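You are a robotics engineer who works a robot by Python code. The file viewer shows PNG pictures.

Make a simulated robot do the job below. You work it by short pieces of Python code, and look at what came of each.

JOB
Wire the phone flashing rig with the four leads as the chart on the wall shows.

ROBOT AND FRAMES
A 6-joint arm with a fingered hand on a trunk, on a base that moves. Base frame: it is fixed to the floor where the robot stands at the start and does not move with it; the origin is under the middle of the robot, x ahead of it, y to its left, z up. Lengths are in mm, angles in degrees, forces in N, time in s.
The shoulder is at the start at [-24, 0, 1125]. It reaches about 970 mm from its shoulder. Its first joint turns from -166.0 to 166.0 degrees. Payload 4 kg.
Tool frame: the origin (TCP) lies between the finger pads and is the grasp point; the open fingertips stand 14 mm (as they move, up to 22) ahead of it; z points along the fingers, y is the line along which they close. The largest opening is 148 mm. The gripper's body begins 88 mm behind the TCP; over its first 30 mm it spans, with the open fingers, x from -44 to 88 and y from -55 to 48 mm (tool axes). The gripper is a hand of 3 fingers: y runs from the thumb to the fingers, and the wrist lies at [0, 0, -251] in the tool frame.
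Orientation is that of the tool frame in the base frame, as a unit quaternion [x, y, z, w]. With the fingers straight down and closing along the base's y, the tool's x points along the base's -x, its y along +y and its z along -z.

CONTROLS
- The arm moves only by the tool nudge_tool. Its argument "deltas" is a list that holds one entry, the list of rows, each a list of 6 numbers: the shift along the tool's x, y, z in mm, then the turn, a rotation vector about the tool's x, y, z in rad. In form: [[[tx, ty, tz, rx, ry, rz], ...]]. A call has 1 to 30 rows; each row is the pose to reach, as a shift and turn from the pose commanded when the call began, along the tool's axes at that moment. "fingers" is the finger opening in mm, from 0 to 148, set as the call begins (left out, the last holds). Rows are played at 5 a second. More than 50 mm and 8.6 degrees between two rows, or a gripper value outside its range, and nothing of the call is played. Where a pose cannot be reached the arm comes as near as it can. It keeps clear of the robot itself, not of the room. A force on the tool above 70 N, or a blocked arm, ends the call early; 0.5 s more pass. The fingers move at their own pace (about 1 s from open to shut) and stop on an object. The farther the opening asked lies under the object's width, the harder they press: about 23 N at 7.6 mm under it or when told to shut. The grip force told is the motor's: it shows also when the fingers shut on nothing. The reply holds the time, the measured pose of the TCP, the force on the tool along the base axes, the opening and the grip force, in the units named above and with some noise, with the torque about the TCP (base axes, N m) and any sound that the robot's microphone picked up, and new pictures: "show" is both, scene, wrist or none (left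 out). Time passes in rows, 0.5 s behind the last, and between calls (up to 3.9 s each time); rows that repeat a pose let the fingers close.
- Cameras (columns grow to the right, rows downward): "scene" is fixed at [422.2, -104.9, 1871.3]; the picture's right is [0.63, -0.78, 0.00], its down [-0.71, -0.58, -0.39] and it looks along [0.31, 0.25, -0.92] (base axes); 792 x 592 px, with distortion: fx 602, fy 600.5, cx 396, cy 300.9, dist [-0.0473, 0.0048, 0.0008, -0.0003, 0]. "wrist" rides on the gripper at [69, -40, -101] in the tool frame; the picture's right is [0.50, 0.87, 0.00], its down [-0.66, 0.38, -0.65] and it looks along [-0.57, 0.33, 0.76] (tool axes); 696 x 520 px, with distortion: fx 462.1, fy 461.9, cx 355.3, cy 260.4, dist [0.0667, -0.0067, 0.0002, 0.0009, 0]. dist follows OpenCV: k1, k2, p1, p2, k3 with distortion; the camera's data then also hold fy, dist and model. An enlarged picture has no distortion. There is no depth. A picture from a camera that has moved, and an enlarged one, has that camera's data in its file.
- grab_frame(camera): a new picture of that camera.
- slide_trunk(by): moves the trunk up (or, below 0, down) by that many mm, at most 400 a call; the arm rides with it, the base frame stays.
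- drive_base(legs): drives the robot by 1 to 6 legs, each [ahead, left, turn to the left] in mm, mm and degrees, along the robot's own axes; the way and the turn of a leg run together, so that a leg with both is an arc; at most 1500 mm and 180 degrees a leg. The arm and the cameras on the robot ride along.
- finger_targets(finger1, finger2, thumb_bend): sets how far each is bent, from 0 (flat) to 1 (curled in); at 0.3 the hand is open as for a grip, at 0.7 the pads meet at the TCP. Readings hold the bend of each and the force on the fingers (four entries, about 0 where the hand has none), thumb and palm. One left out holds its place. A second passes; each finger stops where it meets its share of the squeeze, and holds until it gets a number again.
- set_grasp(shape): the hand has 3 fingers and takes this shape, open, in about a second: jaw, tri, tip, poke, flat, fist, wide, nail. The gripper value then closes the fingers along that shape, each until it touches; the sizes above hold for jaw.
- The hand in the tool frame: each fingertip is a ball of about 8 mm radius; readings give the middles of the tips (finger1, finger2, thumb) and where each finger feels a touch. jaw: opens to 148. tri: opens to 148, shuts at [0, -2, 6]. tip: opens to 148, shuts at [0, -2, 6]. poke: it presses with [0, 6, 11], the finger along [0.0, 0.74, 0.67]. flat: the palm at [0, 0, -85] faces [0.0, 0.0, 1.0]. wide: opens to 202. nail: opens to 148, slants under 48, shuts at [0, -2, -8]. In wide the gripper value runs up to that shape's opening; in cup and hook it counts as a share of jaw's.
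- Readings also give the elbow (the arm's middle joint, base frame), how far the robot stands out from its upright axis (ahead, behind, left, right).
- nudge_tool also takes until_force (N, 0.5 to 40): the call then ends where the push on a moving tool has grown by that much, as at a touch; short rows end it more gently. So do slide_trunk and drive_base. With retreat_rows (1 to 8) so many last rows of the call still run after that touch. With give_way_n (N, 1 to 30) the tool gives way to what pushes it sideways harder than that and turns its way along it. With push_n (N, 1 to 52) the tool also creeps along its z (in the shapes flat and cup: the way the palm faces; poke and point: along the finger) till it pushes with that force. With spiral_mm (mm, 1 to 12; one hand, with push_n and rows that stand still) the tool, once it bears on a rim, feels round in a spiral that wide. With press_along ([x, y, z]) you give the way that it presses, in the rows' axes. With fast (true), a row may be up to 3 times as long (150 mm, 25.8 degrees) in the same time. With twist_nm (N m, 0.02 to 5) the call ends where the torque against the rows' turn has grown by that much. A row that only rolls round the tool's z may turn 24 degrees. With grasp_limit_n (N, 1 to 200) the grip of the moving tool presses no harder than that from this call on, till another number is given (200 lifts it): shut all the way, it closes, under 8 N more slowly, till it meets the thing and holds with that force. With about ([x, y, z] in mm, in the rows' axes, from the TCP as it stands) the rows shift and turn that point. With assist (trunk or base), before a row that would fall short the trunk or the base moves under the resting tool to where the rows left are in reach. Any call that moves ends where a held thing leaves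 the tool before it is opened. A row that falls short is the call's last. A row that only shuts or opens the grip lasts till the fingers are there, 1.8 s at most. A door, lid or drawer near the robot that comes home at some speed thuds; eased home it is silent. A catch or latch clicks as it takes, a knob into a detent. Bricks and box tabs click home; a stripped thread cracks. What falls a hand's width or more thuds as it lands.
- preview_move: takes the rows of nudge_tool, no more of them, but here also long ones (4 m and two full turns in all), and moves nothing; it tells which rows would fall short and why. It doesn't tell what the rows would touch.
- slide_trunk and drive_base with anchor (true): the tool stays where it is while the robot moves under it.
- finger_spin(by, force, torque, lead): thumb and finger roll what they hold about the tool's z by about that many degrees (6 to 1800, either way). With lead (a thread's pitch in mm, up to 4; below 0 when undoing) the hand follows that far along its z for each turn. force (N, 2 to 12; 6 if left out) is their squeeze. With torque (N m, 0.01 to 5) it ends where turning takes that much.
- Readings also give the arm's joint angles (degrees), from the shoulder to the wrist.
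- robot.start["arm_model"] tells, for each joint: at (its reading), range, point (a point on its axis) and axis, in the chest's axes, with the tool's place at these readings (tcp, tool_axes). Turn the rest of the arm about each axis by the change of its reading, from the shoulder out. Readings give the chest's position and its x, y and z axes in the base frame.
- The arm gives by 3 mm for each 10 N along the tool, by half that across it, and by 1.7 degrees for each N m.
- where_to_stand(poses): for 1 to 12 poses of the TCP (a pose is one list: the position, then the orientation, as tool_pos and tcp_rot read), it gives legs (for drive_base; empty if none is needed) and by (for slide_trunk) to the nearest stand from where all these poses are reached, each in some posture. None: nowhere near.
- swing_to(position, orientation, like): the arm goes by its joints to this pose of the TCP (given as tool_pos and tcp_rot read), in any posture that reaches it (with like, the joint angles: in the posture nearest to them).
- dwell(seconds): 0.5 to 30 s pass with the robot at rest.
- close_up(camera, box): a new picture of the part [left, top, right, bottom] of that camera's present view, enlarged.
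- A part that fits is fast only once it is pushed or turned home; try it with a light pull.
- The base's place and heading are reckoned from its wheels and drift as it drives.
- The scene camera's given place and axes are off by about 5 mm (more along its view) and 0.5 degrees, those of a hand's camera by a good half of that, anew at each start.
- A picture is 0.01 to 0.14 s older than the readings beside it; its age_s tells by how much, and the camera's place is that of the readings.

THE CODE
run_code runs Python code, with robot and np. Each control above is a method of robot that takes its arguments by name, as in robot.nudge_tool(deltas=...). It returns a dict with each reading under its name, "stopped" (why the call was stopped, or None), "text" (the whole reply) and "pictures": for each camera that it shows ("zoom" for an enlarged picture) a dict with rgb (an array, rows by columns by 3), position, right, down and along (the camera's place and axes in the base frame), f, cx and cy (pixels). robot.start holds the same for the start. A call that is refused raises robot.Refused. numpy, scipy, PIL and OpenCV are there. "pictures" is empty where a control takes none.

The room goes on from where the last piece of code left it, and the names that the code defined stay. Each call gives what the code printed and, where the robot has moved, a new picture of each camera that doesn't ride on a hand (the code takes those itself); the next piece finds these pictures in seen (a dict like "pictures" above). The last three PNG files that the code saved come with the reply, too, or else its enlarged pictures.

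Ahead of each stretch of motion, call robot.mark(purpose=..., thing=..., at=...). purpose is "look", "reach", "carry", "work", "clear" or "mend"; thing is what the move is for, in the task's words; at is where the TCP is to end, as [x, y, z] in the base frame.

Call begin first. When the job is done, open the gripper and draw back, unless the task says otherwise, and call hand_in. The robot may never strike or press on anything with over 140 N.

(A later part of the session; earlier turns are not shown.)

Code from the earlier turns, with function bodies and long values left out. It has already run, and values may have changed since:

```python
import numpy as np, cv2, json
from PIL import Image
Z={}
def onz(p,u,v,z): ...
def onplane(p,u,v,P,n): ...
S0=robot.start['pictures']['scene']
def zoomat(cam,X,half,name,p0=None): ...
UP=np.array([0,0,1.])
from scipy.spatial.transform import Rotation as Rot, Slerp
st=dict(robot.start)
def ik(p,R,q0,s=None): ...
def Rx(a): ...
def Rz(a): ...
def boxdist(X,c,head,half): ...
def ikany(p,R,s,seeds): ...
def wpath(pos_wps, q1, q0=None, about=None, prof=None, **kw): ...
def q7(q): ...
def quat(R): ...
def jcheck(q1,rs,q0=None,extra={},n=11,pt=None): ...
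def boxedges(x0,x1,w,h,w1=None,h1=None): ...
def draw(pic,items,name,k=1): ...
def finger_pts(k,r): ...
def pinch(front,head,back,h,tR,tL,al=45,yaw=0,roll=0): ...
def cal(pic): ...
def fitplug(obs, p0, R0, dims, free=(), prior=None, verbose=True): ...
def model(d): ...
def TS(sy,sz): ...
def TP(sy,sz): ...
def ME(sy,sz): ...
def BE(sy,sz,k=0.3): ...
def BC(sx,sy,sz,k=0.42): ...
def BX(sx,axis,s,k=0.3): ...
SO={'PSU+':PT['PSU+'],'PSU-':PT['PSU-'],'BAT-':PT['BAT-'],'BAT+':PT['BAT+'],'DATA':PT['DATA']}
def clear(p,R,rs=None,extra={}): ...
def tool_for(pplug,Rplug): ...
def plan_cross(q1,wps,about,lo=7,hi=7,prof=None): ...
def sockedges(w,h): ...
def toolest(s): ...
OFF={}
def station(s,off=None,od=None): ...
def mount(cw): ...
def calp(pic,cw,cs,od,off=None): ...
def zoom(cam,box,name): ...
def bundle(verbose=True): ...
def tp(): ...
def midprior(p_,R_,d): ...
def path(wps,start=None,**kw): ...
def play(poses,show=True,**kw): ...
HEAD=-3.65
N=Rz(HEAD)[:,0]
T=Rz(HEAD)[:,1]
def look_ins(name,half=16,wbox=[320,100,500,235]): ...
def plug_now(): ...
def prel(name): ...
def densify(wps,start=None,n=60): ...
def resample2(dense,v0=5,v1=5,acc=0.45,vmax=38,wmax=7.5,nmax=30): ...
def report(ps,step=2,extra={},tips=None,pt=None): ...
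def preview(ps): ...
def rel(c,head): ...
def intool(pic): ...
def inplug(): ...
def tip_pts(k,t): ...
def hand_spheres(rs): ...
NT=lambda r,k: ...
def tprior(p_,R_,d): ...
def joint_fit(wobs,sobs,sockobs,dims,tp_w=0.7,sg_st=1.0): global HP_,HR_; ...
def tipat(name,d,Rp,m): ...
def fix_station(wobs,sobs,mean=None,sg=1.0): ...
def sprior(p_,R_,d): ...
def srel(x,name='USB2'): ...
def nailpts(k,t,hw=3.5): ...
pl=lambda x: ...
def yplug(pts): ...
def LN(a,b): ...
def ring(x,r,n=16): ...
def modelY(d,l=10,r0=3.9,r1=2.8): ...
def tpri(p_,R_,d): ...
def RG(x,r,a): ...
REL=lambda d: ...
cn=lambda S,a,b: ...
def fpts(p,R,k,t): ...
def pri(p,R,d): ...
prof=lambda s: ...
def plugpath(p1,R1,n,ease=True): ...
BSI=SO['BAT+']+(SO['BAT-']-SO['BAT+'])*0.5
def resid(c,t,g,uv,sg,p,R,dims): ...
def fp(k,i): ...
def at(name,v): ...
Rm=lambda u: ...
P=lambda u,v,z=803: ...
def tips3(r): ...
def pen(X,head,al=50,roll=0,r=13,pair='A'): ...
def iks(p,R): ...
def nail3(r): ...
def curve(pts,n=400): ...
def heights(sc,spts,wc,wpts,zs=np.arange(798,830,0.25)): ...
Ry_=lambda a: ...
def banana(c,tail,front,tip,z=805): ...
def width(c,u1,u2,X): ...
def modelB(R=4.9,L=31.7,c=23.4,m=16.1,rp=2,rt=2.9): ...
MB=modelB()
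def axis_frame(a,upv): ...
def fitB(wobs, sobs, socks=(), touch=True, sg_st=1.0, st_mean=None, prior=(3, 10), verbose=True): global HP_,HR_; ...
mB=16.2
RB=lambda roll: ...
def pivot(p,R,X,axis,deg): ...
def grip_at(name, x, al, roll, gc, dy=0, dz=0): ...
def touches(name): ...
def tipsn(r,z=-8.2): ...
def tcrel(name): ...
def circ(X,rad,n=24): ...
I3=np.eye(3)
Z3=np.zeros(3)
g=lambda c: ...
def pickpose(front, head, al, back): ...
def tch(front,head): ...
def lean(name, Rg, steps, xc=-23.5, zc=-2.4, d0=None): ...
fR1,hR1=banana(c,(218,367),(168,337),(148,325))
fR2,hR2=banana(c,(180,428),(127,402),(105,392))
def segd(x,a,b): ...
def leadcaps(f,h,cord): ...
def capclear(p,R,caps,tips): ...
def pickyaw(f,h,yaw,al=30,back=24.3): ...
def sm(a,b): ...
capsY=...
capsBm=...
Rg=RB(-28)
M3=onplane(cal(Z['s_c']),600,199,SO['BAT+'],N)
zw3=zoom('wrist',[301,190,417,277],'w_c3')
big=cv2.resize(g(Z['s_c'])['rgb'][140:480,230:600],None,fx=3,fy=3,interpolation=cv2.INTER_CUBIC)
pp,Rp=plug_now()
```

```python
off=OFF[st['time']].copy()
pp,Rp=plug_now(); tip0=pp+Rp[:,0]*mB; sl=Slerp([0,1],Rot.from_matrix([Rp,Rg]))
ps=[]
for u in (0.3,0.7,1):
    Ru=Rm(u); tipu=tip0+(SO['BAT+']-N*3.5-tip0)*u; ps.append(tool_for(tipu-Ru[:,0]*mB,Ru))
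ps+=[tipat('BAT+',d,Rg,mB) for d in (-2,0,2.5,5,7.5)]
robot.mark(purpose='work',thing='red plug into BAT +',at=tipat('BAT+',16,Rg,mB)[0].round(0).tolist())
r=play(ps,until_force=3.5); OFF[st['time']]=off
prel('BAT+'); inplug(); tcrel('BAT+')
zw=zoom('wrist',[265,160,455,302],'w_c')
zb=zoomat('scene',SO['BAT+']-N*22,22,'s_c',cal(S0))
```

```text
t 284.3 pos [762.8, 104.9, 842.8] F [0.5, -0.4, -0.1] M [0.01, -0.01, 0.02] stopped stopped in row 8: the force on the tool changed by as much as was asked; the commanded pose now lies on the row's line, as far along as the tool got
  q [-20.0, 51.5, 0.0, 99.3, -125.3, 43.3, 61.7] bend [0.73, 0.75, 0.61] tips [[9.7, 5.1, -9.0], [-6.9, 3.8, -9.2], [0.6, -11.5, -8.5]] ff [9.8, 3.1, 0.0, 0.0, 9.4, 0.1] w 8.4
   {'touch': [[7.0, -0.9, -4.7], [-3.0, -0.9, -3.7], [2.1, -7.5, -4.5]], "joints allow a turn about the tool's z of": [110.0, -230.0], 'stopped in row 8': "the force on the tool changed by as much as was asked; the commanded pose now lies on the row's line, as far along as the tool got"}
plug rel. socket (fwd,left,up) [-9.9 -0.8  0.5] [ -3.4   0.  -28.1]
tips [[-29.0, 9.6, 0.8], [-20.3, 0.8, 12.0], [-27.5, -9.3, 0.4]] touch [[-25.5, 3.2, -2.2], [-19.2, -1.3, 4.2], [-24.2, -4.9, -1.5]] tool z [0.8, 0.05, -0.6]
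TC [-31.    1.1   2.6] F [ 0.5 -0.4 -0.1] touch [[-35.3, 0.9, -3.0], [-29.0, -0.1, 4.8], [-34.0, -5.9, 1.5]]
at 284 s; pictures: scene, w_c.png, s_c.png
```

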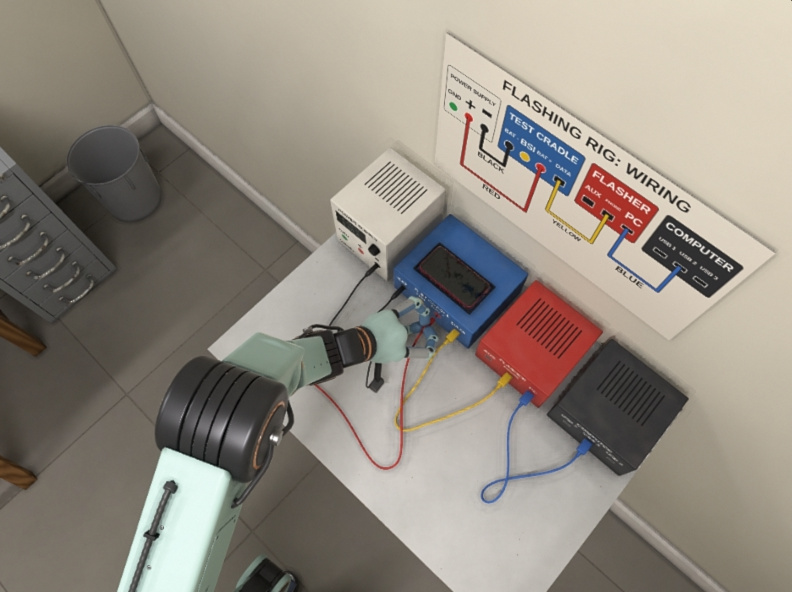

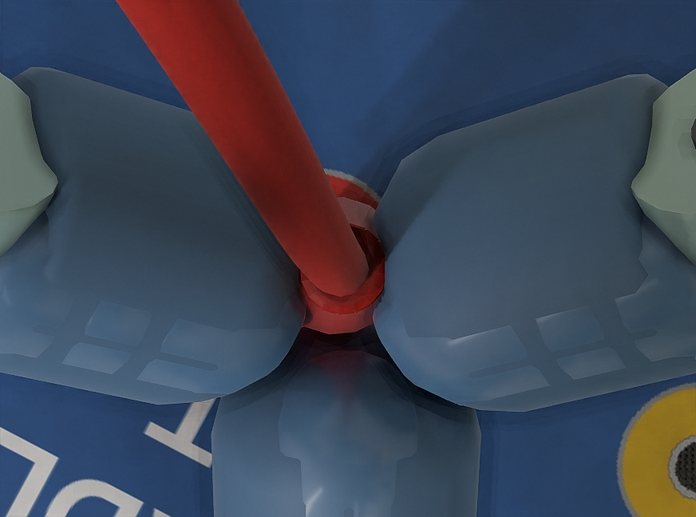

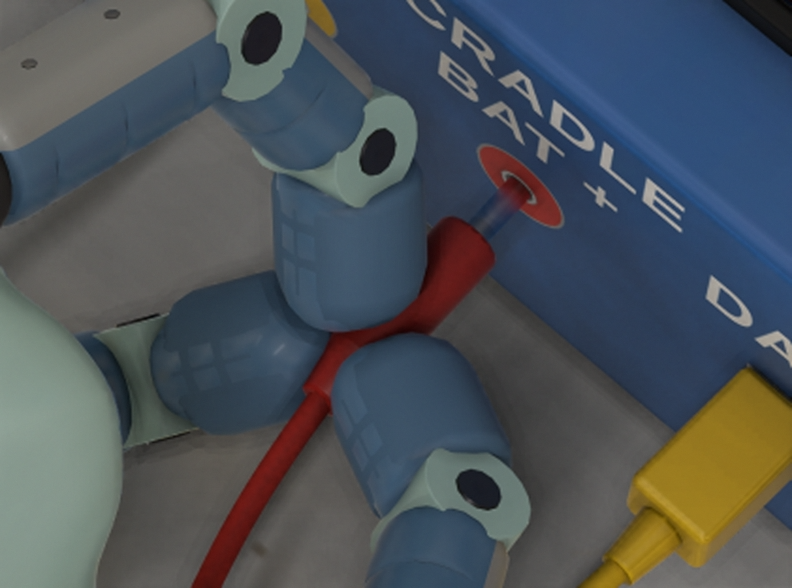

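```python
fitB([(Z['w_c'],-31.6,(343,272),0.15),(Z['w_c'],-23.4,(338,266),0.25)],[(Z['s_c'],-31.6,(320,396),0.3),(Z['s_c'],0,(468,241),0.25)],socks=[(Z['w_c'],BSI,(702,466))],st_mean=off[:3],prior=(1,2))
prel('BAT+'); pp,Rp=plug_now(); print('tip',Rz(-HEAD)@(pp+Rp[:,0]*mB-SO['BAT+']),'tail',Rz(-HEAD)@(pp-Rp[:,0]*31.6-SO['BAT+'])); print(OFF[st['time']])
draw(g(cal(Z['s_c'])),[(circ(SO['BAT+'],7.5)+circ(SO['BAT+']-N*10,4.85)+circ(SO['BAT+']-N*41.6,2.9),Z3,I3)],'d1.png',2)
draw(g(cal(Z['w_c'])),[(circ(SO['BAT+'],7.9)+circ(BSI,7.9)+circ(SO['BAT+']-N*33.4,4.85)+circ(SO['BAT+']-N*41.6,2.9),Z3,I3)],'d2.png',2)
```

```text
x [ 0.9  0.2 -0.2  1.4  1.3 -0.6 -1.4 -1.1] sd [0.5 0.4 0.6 0.8 0.7 0.6 0.2 0.1] 
res [ 0.1 -0.  -0.4  0.3 -0.5  0.9  0.8 -0.6 -0.2 -0.1 -0.5 -0.   1. ] 
alpha_rel 54.6
plug rel. socket (fwd,left,up) [-10.8  -0.1   0.1] [ -2.9   1.9 -28.3]
tip [ 5.4  0.2 -0.5] tail [-42.3  -0.5   1.1]
[-0.6 -1.4 -1.1  0.   0.   0. ]
at 284 s; pictures: d1.png, d2.png
```

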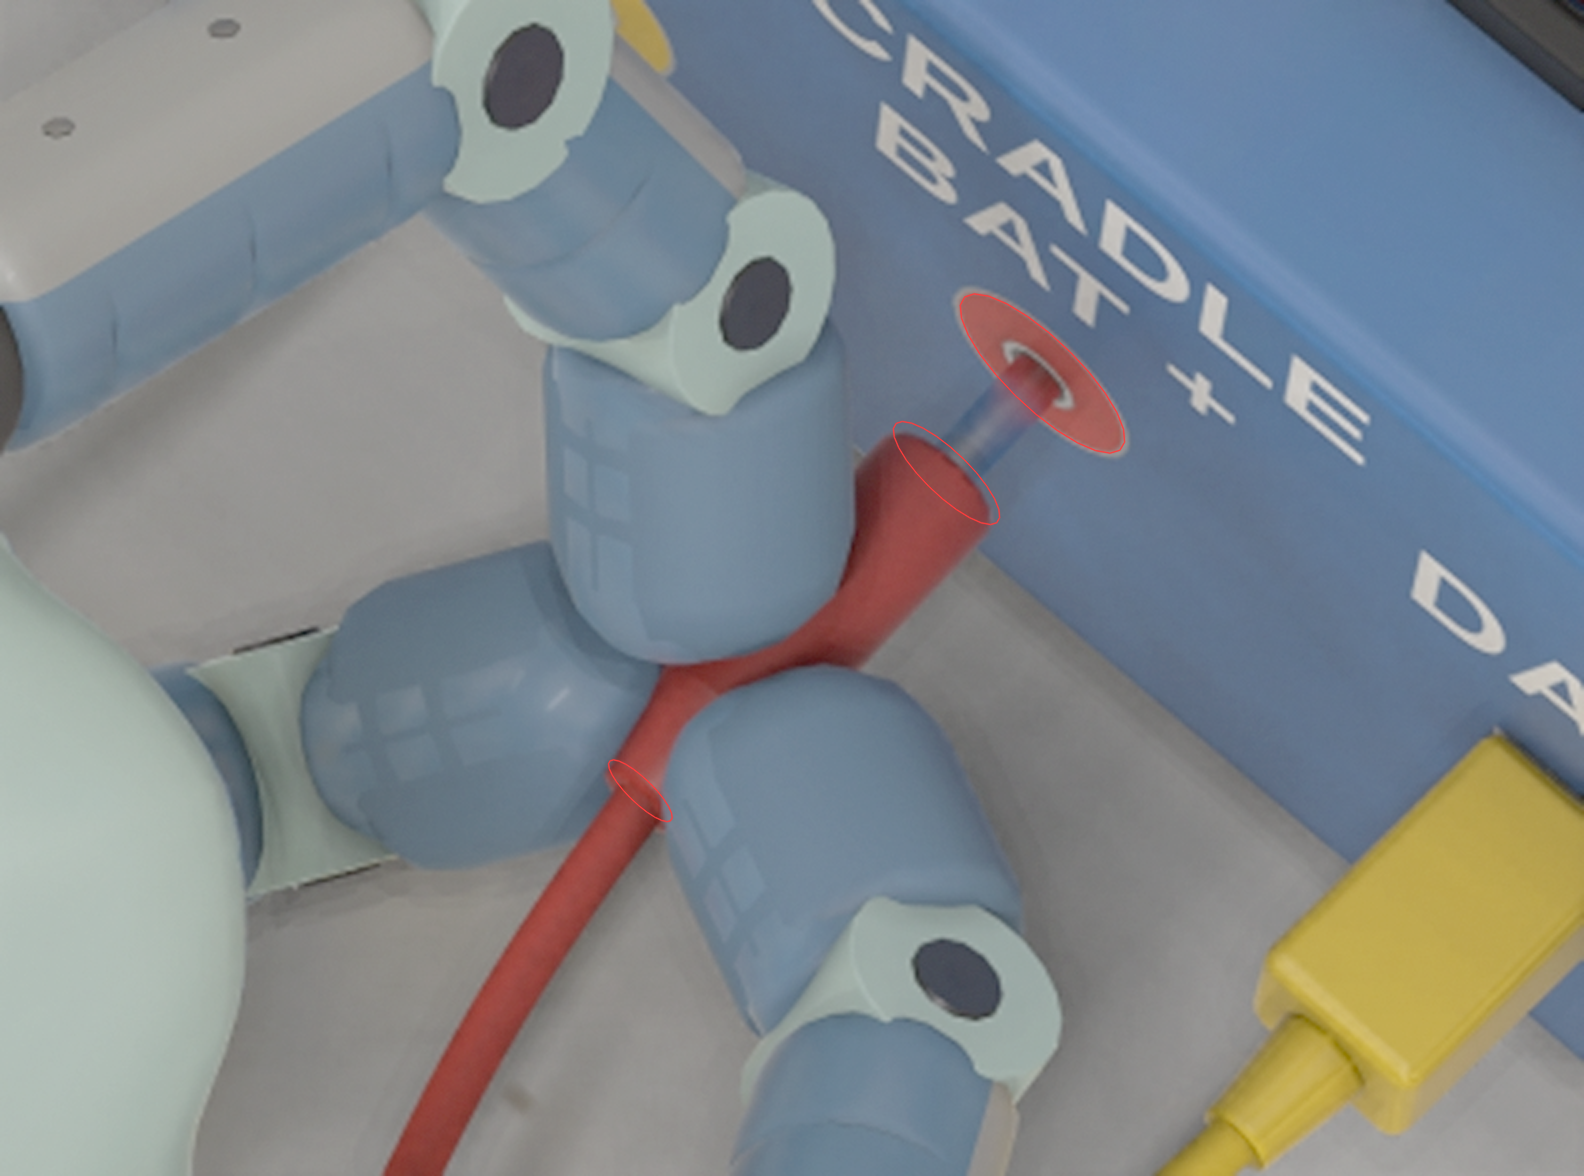

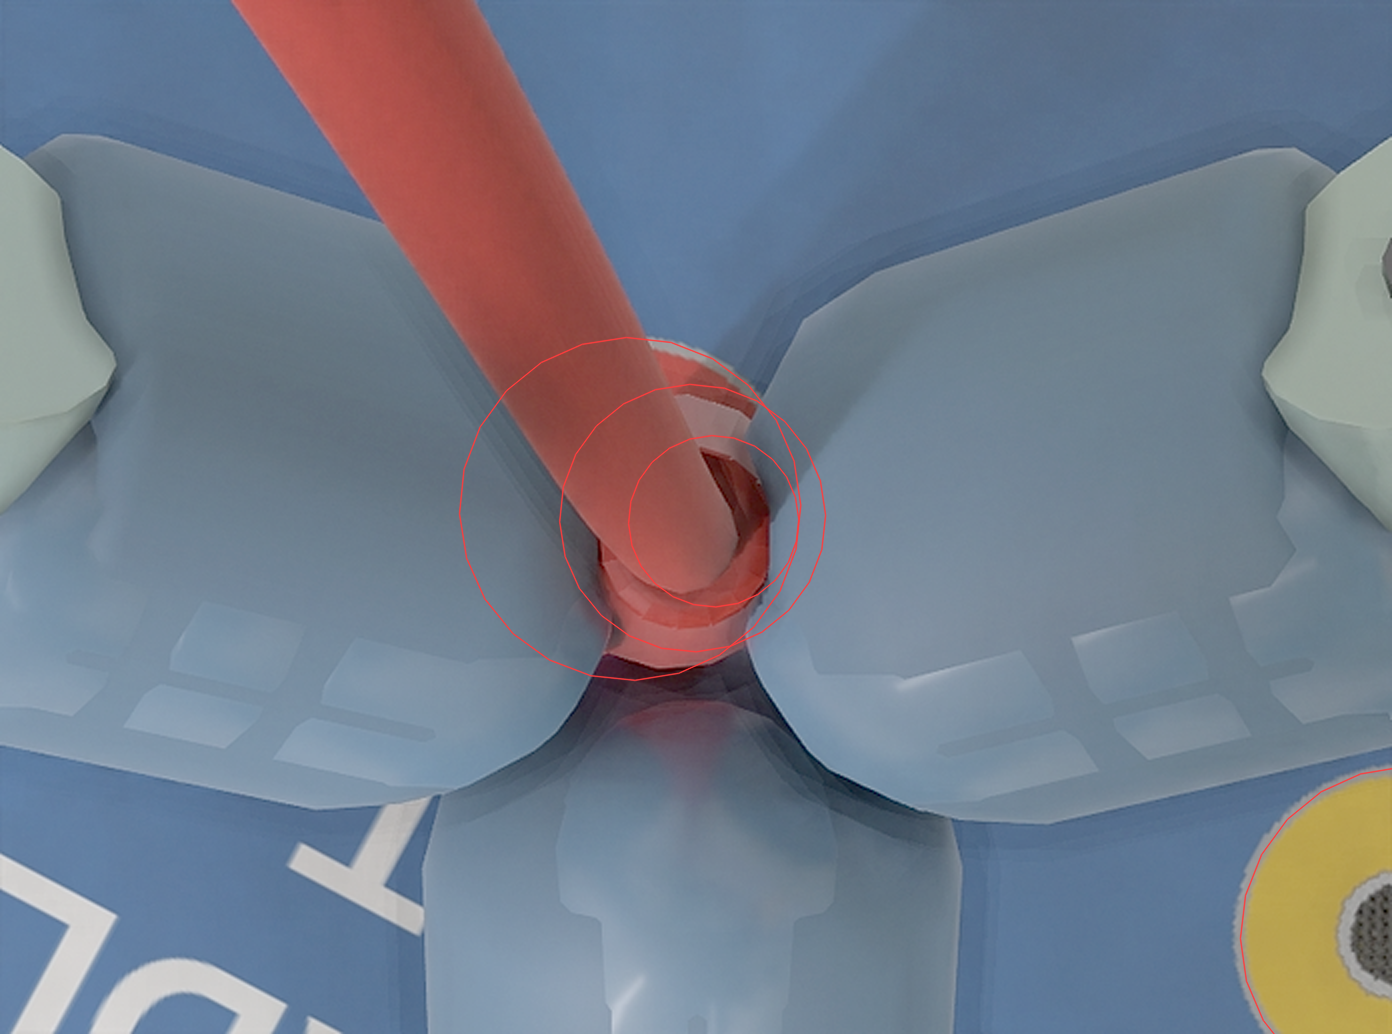

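```python
off=OFF[st['time']].copy()
ps=lean('BAT+',Rg,[(1,1.5,0.3,-0.5),(3,3,0.4,-0.9),(5,4.2,0.4,-0.9),(7,4.2,0.4,-0.9),(9,4.2,0.4,-0.9),(11,4.2,0.4,-0.9),(13,4.2,0.4,-0.9)],xc=-25,zc=-2)
cl=clear(*ps[-2]); print(cl,capclear(*ps[-2],capsY,st['fingertips']))
r=play(ps,until_force=11); OFF[st['time']]=off
prel('BAT+'); tcrel('BAT+'); print(clear(*tp()))
zw=zoom('wrist',[265,160,455,302],'w_c')
zb=zoomat('scene',SO['BAT+']-N*22,22,'s_c',cal(S0))
```

```text
{'table': [(9.2, 'f1prox1.0'), (9.3, 'cam'), (10.2, 'f1mid0.0'), (14.7, 'f1dist0.0')], 'cradle': (2.5, 'f2mid1.0')} (8.1, 'thmid1.0', 2)
t 286.5 pos [769.6, 105.3, 841.9] F [-2.6, 1.6, 0.7] M [-0.01, -0.04, 0.0] stopped stopped in row 7: the force on the tool changed by as much as was asked; the commanded pose now lies on the row's line, as far along as the tool got
  q [-19.5, 53.1, 0.0, 99.5, -131.5, 46.8, 66.5] bend [0.73, 0.75, 0.61] tips [[9.7, 5.1, -9.0], [-6.5, 3.4, -10.9], [0.6, -11.5, -8.5]] ff [12.5, 5.0, 0.1, 0.0, 11.5, 0.0] w 7.5
   {'touch': [[6.8, -0.4, -3.7], [-1.4, -0.4, -3.2], [2.1, -7.2, -4.8]], "joints allow a turn about the tool's z of": [100.0, -240.0], 'stopped in row 7': "the force on the tool changed by as much as was asked; the commanded pose now lies on the row's line, as far along as the tool got"}
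plug rel. socket (fwd,left,up) [-4.   0.5  0.1] [ -1.2  -1.8 -28.6]
TC [-24.6   1.5   1.5] F [-2.7  1.4  0.7] touch [[-27.6, 1.4, -4.6], [-23.1, 0.8, 2.2], [-27.6, -5.3, 0.4]]
{'table': [(8.4, 'f1prox1.0'), (8.7, 'cam'), (9.4, 'f1mid0.0'), (14.0, 'f1dist0.0')], 'cradle': (6.9, 'f2mid1.0')}
at 287 s; pictures: scene, w_c.png, s_c.png
```

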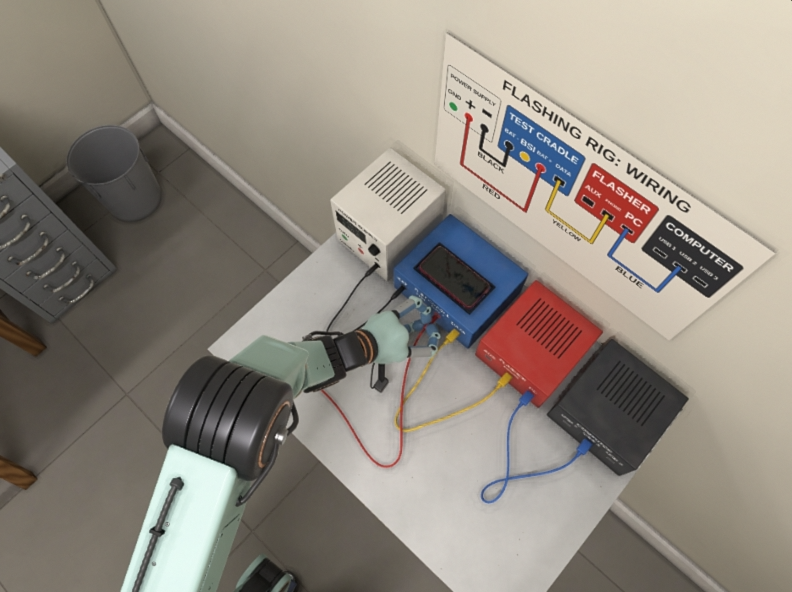

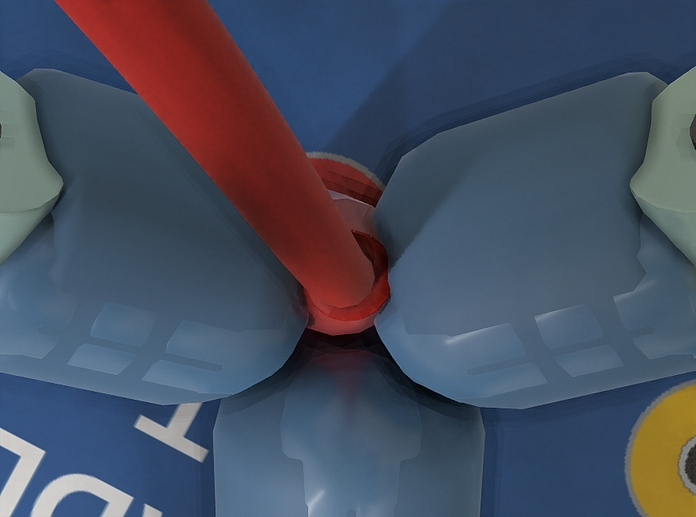

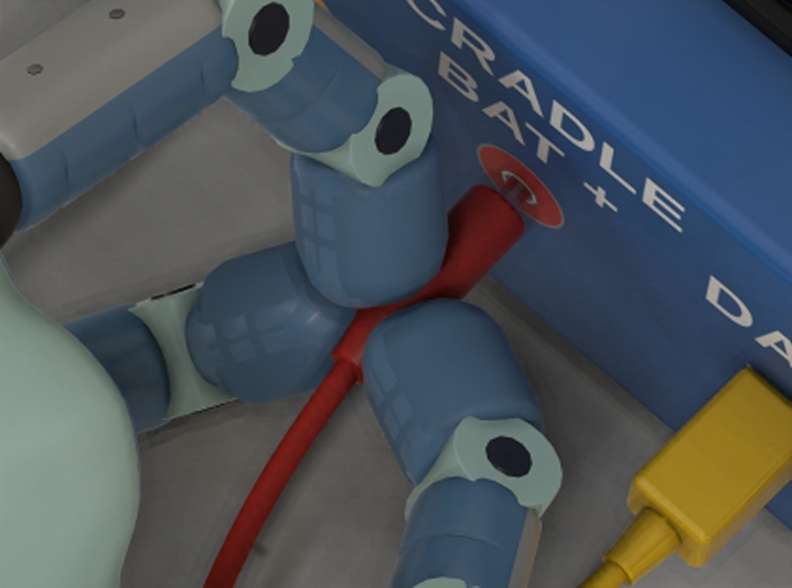

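```python
p,R=tp()
p1=p+T*0.6+UP*0.4
ps=[(p1+N*d,R) for d in (1.5,3.5,5.5,7.5,9.5,11)]
r=play(ps,until_force=14); OFF[st['time']]=off
tcrel('BAT+'); print(clear(*tp()))
zw=zoom('wrist',[265,160,455,302],'w_c')
zb=zoomat('scene',SO['BAT+']-N*22,22,'s_c',cal(S0))
```

```text
t 287.9 pos [776.4, 105.4, 842.3] F [-13.8, 0.2, 0.7] M [-0.01, 0.01, -0.03] stopped None
  q [-19.3, 53.6, 0.0, 97.9, -130.6, 45.8, 65.2] bend [0.74, 0.75, 0.6] tips [[9.4, 4.3, -9.6], [-6.9, 3.6, -9.9], [0.3, -12.9, -8.9]] ff [16.2, 7.5, 0.0, 0.1, 17.6, 0.0] w 9.4
   {'touch': [[6.5, -0.9, -4.9], [-3.4, -0.3, -3.7], [2.3, -7.4, -5.3]], "joints allow a turn about the tool's z of": [100.0, -230.0], 'heard': 'snap'}
TC [-18.1   2.1   1.7] F [-13.8  -0.7   0.7] touch [[-22.1, 1.7, -3.6], [-16.0, 1.5, 4.3], [-21.7, -4.8, 0.6]]
{'table': [(8.5, 'f1prox1.0'), (9.3, 'cam'), (9.5, 'f1mid0.0'), (14.4, 'f1dist0.0')], 'cradle': (-0.0, 'f2mid1.0')}
at 288 s; pictures: scene, w_c.png, s_c.png
```

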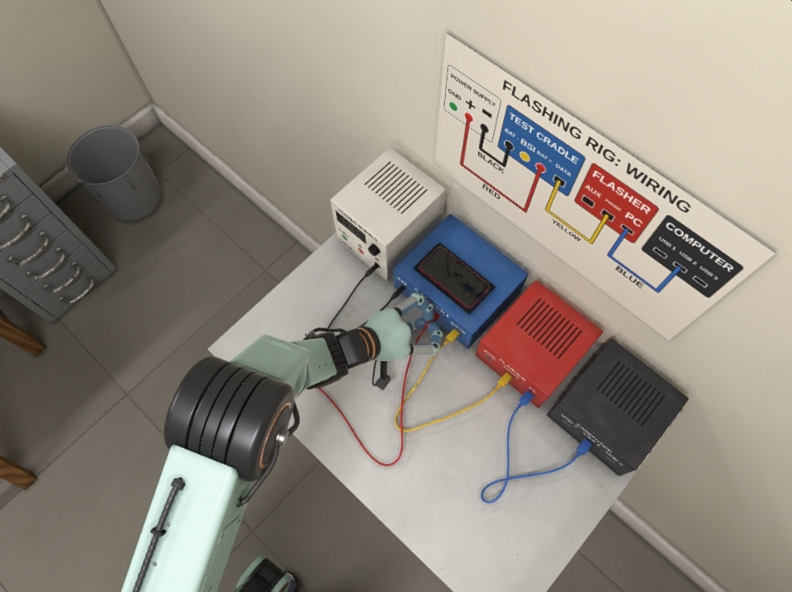

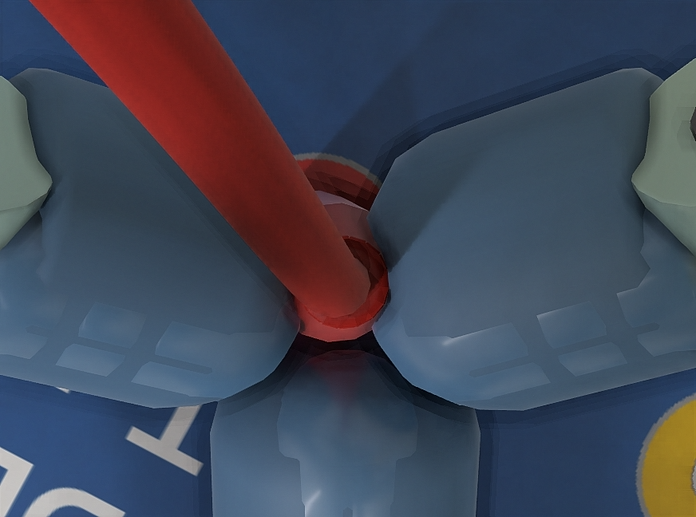

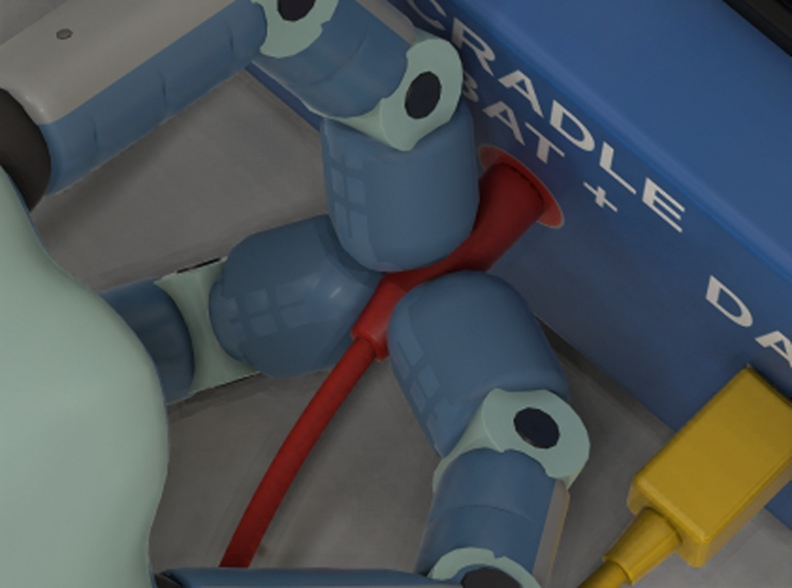

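```python
p,R=tp()
ps=[(p-N*3.5,R),(p-N*7.5,R)]+[(p-N*10.3,R)]*3
r=play(ps); OFF[st['time']]=off; tcrel('BAT+'); print(clear(*tp()))
zb=zoomat('scene',SO['BAT+']-N*22,22,'s_c',cal(S0))
zc=zoomat('scene',np.array([620,130,805.]),110,'s_ov3',cal(S0))
```

```text
t 289.4 pos [772.2, 106.0, 842.2] F [3.4, -1.5, 0.1] M [0.0, -0.01, 0.0] stopped None
  q [-19.4, 53.2, 0.0, 98.9, -131.3, 46.5, 66.1] bend [0.73, 0.74, 0.61] tips [[8.3, 5.4, -9.7], [-7.1, 3.9, -8.6], [-0.3, -12.3, -8.0]] ff [9.3, 1.6, 0.0, 0.0, 9.0, 0.0] w 7.2
   {'mean force': [3.7, -1.12, 0.04], 'touch': [[7.0, -0.2, -4.1], [-3.3, 0.4, -2.0], [2.3, -6.1, -4.8]], "joints allow a turn about the tool's z of": [100.0, -240.0]}
TC [-21.7   2.2   1.8] F [ 3.5 -1.3  0.1] touch [[-25.0, 2.3, -4.3], [-18.0, 1.9, 3.5], [-24.5, -3.6, 0.4]]
{'table': [(9.0, 'f1prox1.0'), (9.1, 'cam'), (10.0, 'f1mid0.0'), (15.2, 'f1dist0.0')], 'cradle': (3.3, 'f2mid1.0')}
at 289 s; pictures: scene, s_c.png, s_ov3.png
```

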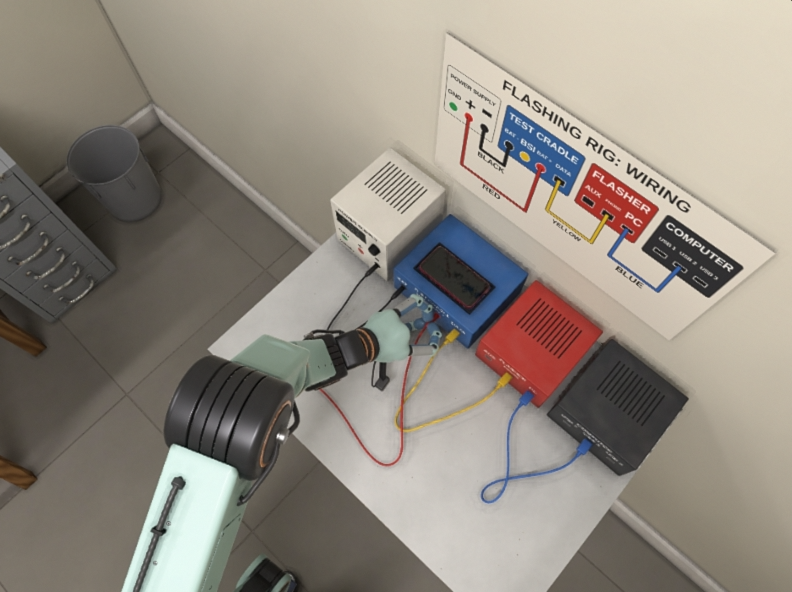

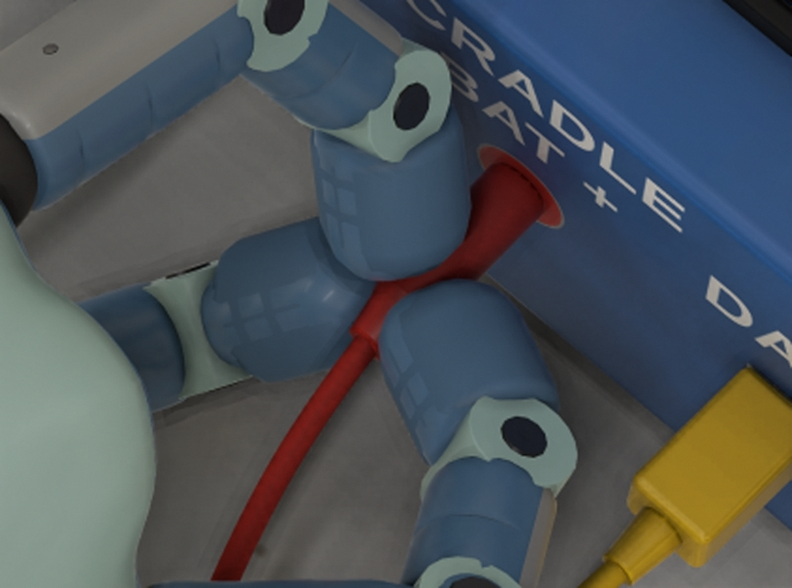

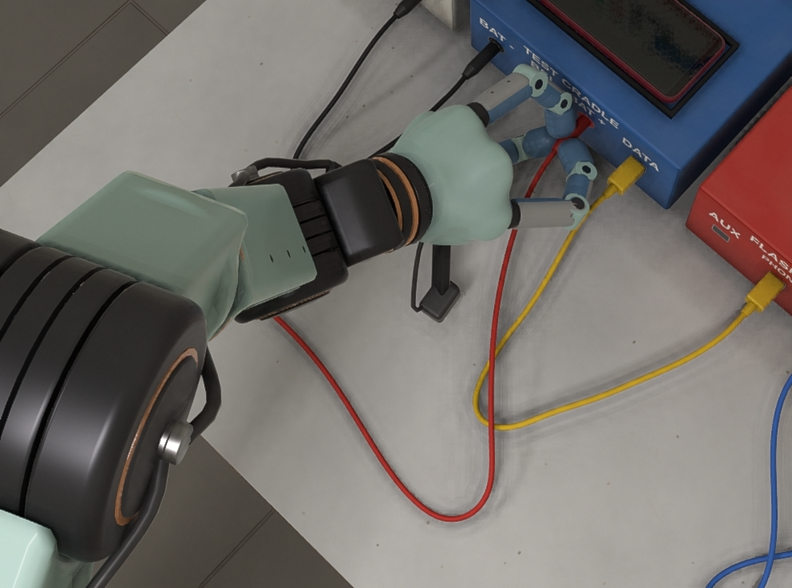

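```python
c=cal(Z['s_ov3'])
P3=np.array([onz(c,u,v,z) for u,v,z in [(557,147,841),(530,190,834),(512,240,822),(497,320,810),(491,440,805),(485,497,802),(470,514,802),(452,518,802),(420,505,802),(380,455,802),(330,375,802),(305,343,802),(277,318,802)]])
L3=np.linalg.norm(np.diff(P3,axis=0),axis=1).sum(); print(L3,P3[-4:].round(0))
zt=zoomat('scene',np.array([640,170,805.]),110,'tmp',cal(S0)); c=cal(zt)
P2=np.array([onz(c,u,v,803) for u,v in [(303,300),(400,345),(470,385),(520,425),(538,452),(541,470),(530,497),(503,506),(460,486),(400,440),(330,382),(247,337)]])
t1=fR1-Rz(hR1)@np.array([31.6,0,0]); t2=fR2-Rz(hR2)@np.array([31.6,0,0])
L2=np.linalg.norm(np.diff(np.vstack([t1,P2,t2]),axis=0),axis=1).sum(); print(L2,P2[-3:].round(0),t2,'rest',L2-L3)
```

```text
453.02985460945774 [[529.  70. 802.]
 [548. 131. 802.]
 [554. 158. 802.]
 [555. 185. 802.]]
501.9418165578762 [[563. 103. 803.]
 [564. 166. 803.]
 [551. 231. 803.]] [549.2 241.7 805. ] rest 48.91196194841848
at 289 s; pictures: tmp.png
```

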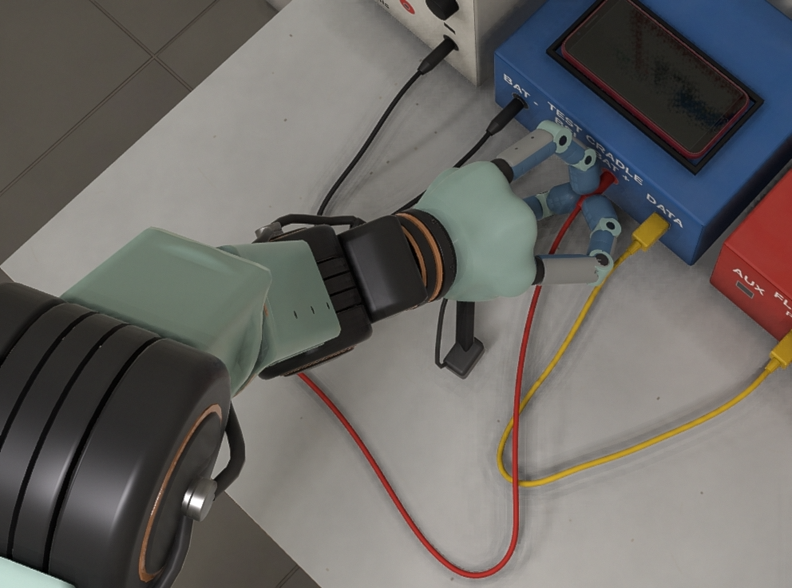

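```python
pk=pickyaw(fR2,hR2,0)
pre=(pk[0]+UP*24-Rz(hR2)@np.array([5,0,0.]),pk[1])
q1,e=ik(*pre,np.array([-16,45,103,-127,-36,-15.])); print(q1,e)
p,R=tp(); U=Rz(HEAD)@Rx(-28)@UP
dense,Q=wpath([p-N*10+U*4,p-N*26+U*20,np.array([690,140,886.]),np.array([590,215,868.])],q1,prof=sm(0.12,0.95))
ps=resample2(dense,v0=7,v1=6)
for k,(a,B) in enumerate(ps):
    j=int(np.argmin([np.linalg.norm(d[0]-a) for d in dense])); cl=clear(a,B,tipsn(17))
    if k%2==0 or k==len(ps)-1: print(k,a.round(0),Q[j].round(0),cl['table'][0],capclear(a,B,capsY+capsBm,tipsn(17))[:2],{x:y for x,y in cl.items() if x!='table'})
preview(ps)
robot.mark(purpose='clear',thing='red plug in BAT +',at=ps[4][0].round(0).tolist())
robot.mark(purpose='reach',thing='second plug of the red lead',at=pk[0].round(0).tolist())
r=play(ps,fingers=16)
zw=zoom('wrist',[225,70,495,272],'w_r')
zc=zoomat('scene',np.array([680,180,805.]),95,'s_ov2',cal(S0))
c=cal(zw); draw(g(c),[(MB,fR2,Rz(hR2))],'d1.png',2)
```

```text
[ -15.3   42.2  103.9 -129.   -37.2  -12.3] 2.180131978823986e-06
0 [765. 106. 844.] [ -20.   52.  101. -131.   46.   66.] (10.5, 'f1prox1.0') (10.6, 'thmid1.0') {'cradle': (7.2, 'f2mid1.0')}
2 [744. 117. 861.] [ -21.   47.  106. -131.   43.   63.] (29.9, 'f1prox1.0') (30.5, 'f1prox1.0') {}
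4 [712. 130. 880.] [ -20.   39.  111. -131.   31.   51.] (54.7, 'f1mid1.0') (55.1, 'f1mid1.0') {}
6 [682. 145. 886.] [ -19.   34.  114. -131.   18.   39.] (65.6, 'f1mid1.0') (72.3, 'f1mid1.0') {}
8 [653. 164. 883.] [ -17.   32.  114. -130.    5.   27.] (68.3, 'f1mid1.0') (78.2, 'f1dist1.0') {}
10 [625. 186. 878.] [ -16.   32.  113. -130.   -6.   17.] (67.8, 'f1mid1.0') (80.8, 'thdist1.0') {}
12 [599. 208. 871.] [ -15.   33.  111. -130.  -18.    6.] (63.7, 'f1mid1.0') (78.7, 'thmid1.0') {}
14 [573. 229. 859.] [ -14.   37.  107. -129.  -30.   -6.] (52.7, 'f1dist1.0') (75.2, 'thmid1.0') {}
16 [556. 245. 842.] [ -14.   40.  105. -129.  -36.  -12.] (36.1, 'f1dist1.0') (70.5, 'thprox1.0') {}
18 [546. 255. 830.] [ -15.   42.  104. -129.  -37.  -12.] (24.1, 'f1dist1.0') (69.7, 'thprox1.0') {}
19 every row is in reach
t 293.6 pos [546.1, 256.0, 831.0] F [1.0, 1.0, 0.2] M [-0.03, 0.01, 0.02] stopped None
  q [-15.4, 42.2, 0.0, 104.0, -128.6, -36.9, -12.8] bend [0.71, 0.71, 0.59] tips [[13.5, 8.3, -7.4], [-13.0, 8.0, -8.1], [0.5, -16.6, -8.4]] ff [0.0, 0.1, 0.0, 0.1, 0.0, 0.0] w 15.1
   {"joints allow a turn about the tool's z of": [180.0, -160.0]}
at 294 s; pictures: scene, w_r.png, s_ov2.png, d1.png
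```

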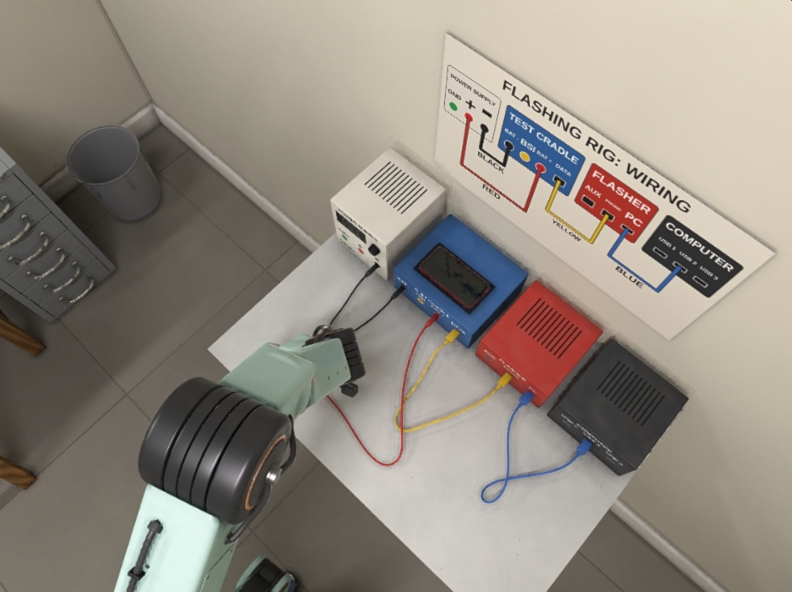

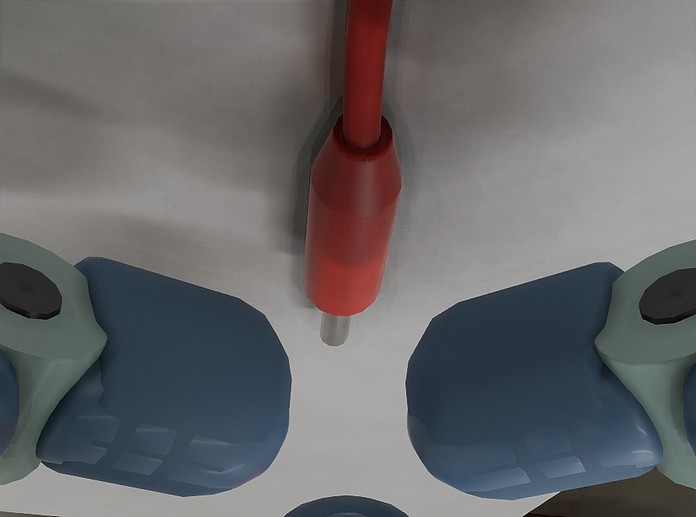

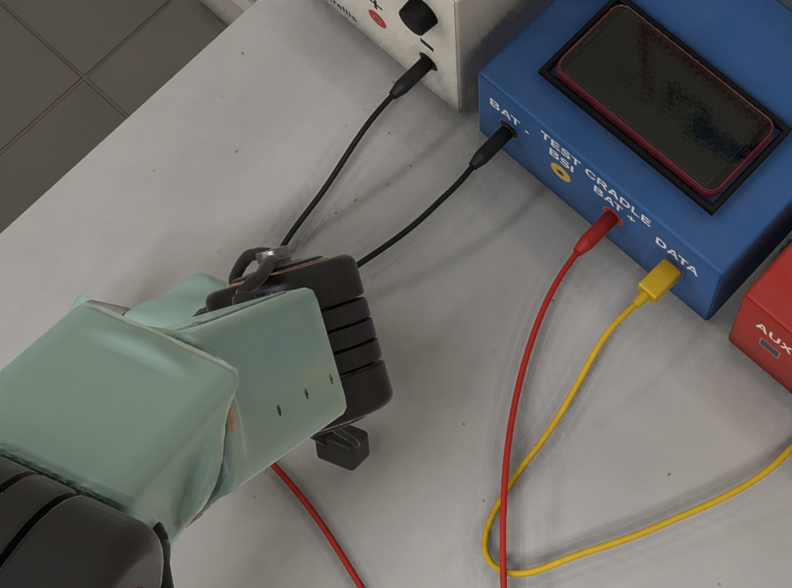

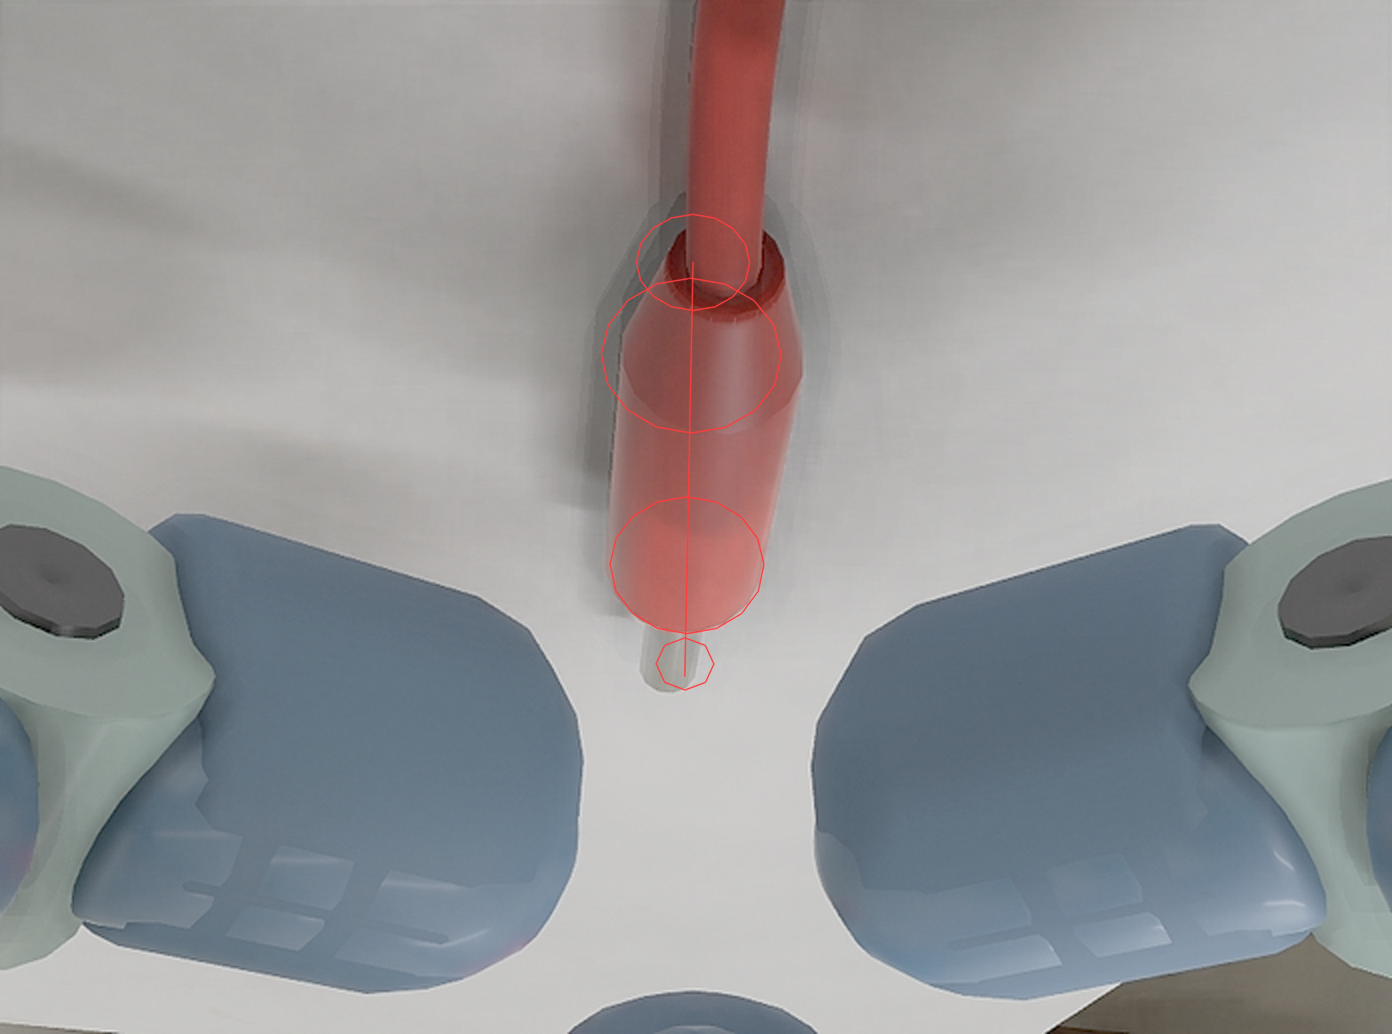

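```python
c=cal(Z['w_r']); f_,h_=banana(c,(363,136),(341,283),(333,337),z=805.6)
fR2n=np.r_[f_[:2],805]; hR2n=h_; print(Rz(-hR2)@(fR2n-fR2))
pk=pickyaw(fR2n,hR2n,0,back=24.3)
ps=[(pk[0]+UP*d,pk[1]) for d in (16,9,4.5,1.5,-0.5,-2,-3.5,-5)]
r=play(ps,until_force=3.2)
tch(fR2n,hR2n); print(tp()[0]-pk[0])
zw=zoom('wrist',[265,160,455,302],'w_b0')
```

```text
tail [547.5 241.3 805.6] front [542.3 271.8 805.6] tip [539.8 287.  805.6] L 30.9 pin 15.4 head 99.6
[-0.8 -0.3  0. ]
t 295.9 pos [545.3, 258.4, 806.4] F [0.4, -0.6, 1.9] M [-0.01, 0.01, -0.01] stopped stopped in row 7: the force on the tool changed by as much as was asked; the commanded pose now lies on the row's line, as far along as the tool got
  q [-15.7, 44.8, 0.0, 104.5, -123.6, -33.7, -14.8] bend [0.71, 0.71, 0.59] tips [[13.5, 8.3, -7.4], [-13.0, 8.0, -8.1], [0.5, -16.6, -8.4]] ff [0.3, 0.0, 0.1, 0.0, 1.2, 0.0] w 15.6
   {'touch': [None, None, [4.8, -19.1, -0.4]], "joints allow a turn about the tool's z of": [190.0, -150.0], 'stopped in row 7': "the force on the tool changed by as much as was asked; the commanded pose now lies on the row's line, as far along as the tool got"}
tips [[-24.1, 13.5, 3.7], [-4.6, 0.0, 15.6], [-25.6, -14.6, 3.9]] touch [None, None, [-25.9, -14.6, -5.5]] r [15.8 15.3 16.6]
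[ 0.5 -0.4  0. ]
at 296 s; pictures: scene, w_b0.png
```

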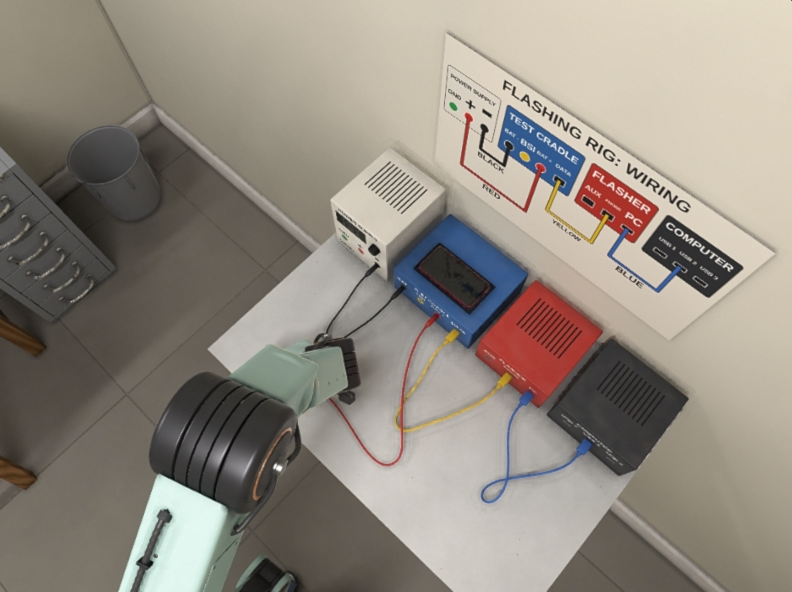

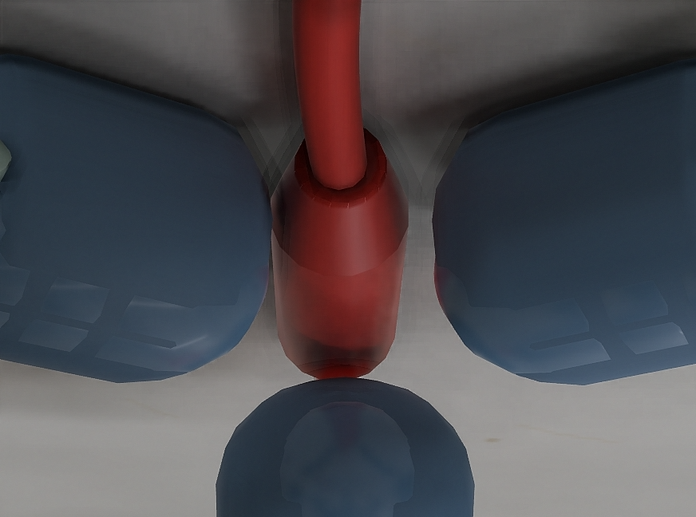

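```python
p,R=tp()
p1=p+Rz(hR2n)@np.array([0.3,-0.6,0])
r=play([(p1,R)]*3,fingers=5,grasp_limit_n=16,push_n=4,press_along=(R.T@np.array([0,0,-1.])).tolist())
tch(fR2n,hR2n)
zw=zoom('wrist',[265,160,455,302],'w_b0')
ff=st['finger forces']
if min(ff[0],ff[4])>7:
    p,R=tp()
    robot.mark(purpose='carry',thing='second red plug to PSU +',at=(SO['PSU+']-N*25).round(0).tolist())
    r=play([(p+UP*d,R) for d in (3,9,16,22)])
    tch(fR2n,hR2n)
    zw=zoom('wrist',[265,160,455,302],'w_b1')
```

```text
t 298.1 pos [545.3, 258.4, 804.9] F [-1.4, 1.2, 3.7] M [0.0, 0.03, 0.0] stopped None
  q [-15.6, 44.9, 0.0, 104.5, -123.3, -33.7, -15.2] bend [0.73, 0.76, 0.61] tips [[10.4, 7.0, -7.7], [-5.7, 3.7, -13.1], [0.1, -12.0, -7.8]] ff [6.8, 6.9, 0.0, 0.0, 7.4, 0.0] w 7.3
   {'mean force': [-0.62, 0.53, 4.24], 'touch': [[7.8, 1.4, -4.0], [-1.1, -0.1, -5.0], [4.0, -7.9, -2.8]], "joints allow a turn about the tool's z of": [190.0, -150.0]}
tips [[-22.7, 10.8, 3.7], [-14.7, -0.1, 14.5], [-23.2, -10.8, 3.5]] touch [[-21.3, 4.6, 0.2], [-15.8, -1.1, 4.6], [-21.9, -5.3, -1.5]] r [12.5  6.8 12. ]
at 298 s; pictures: scene, w_b0.png
```

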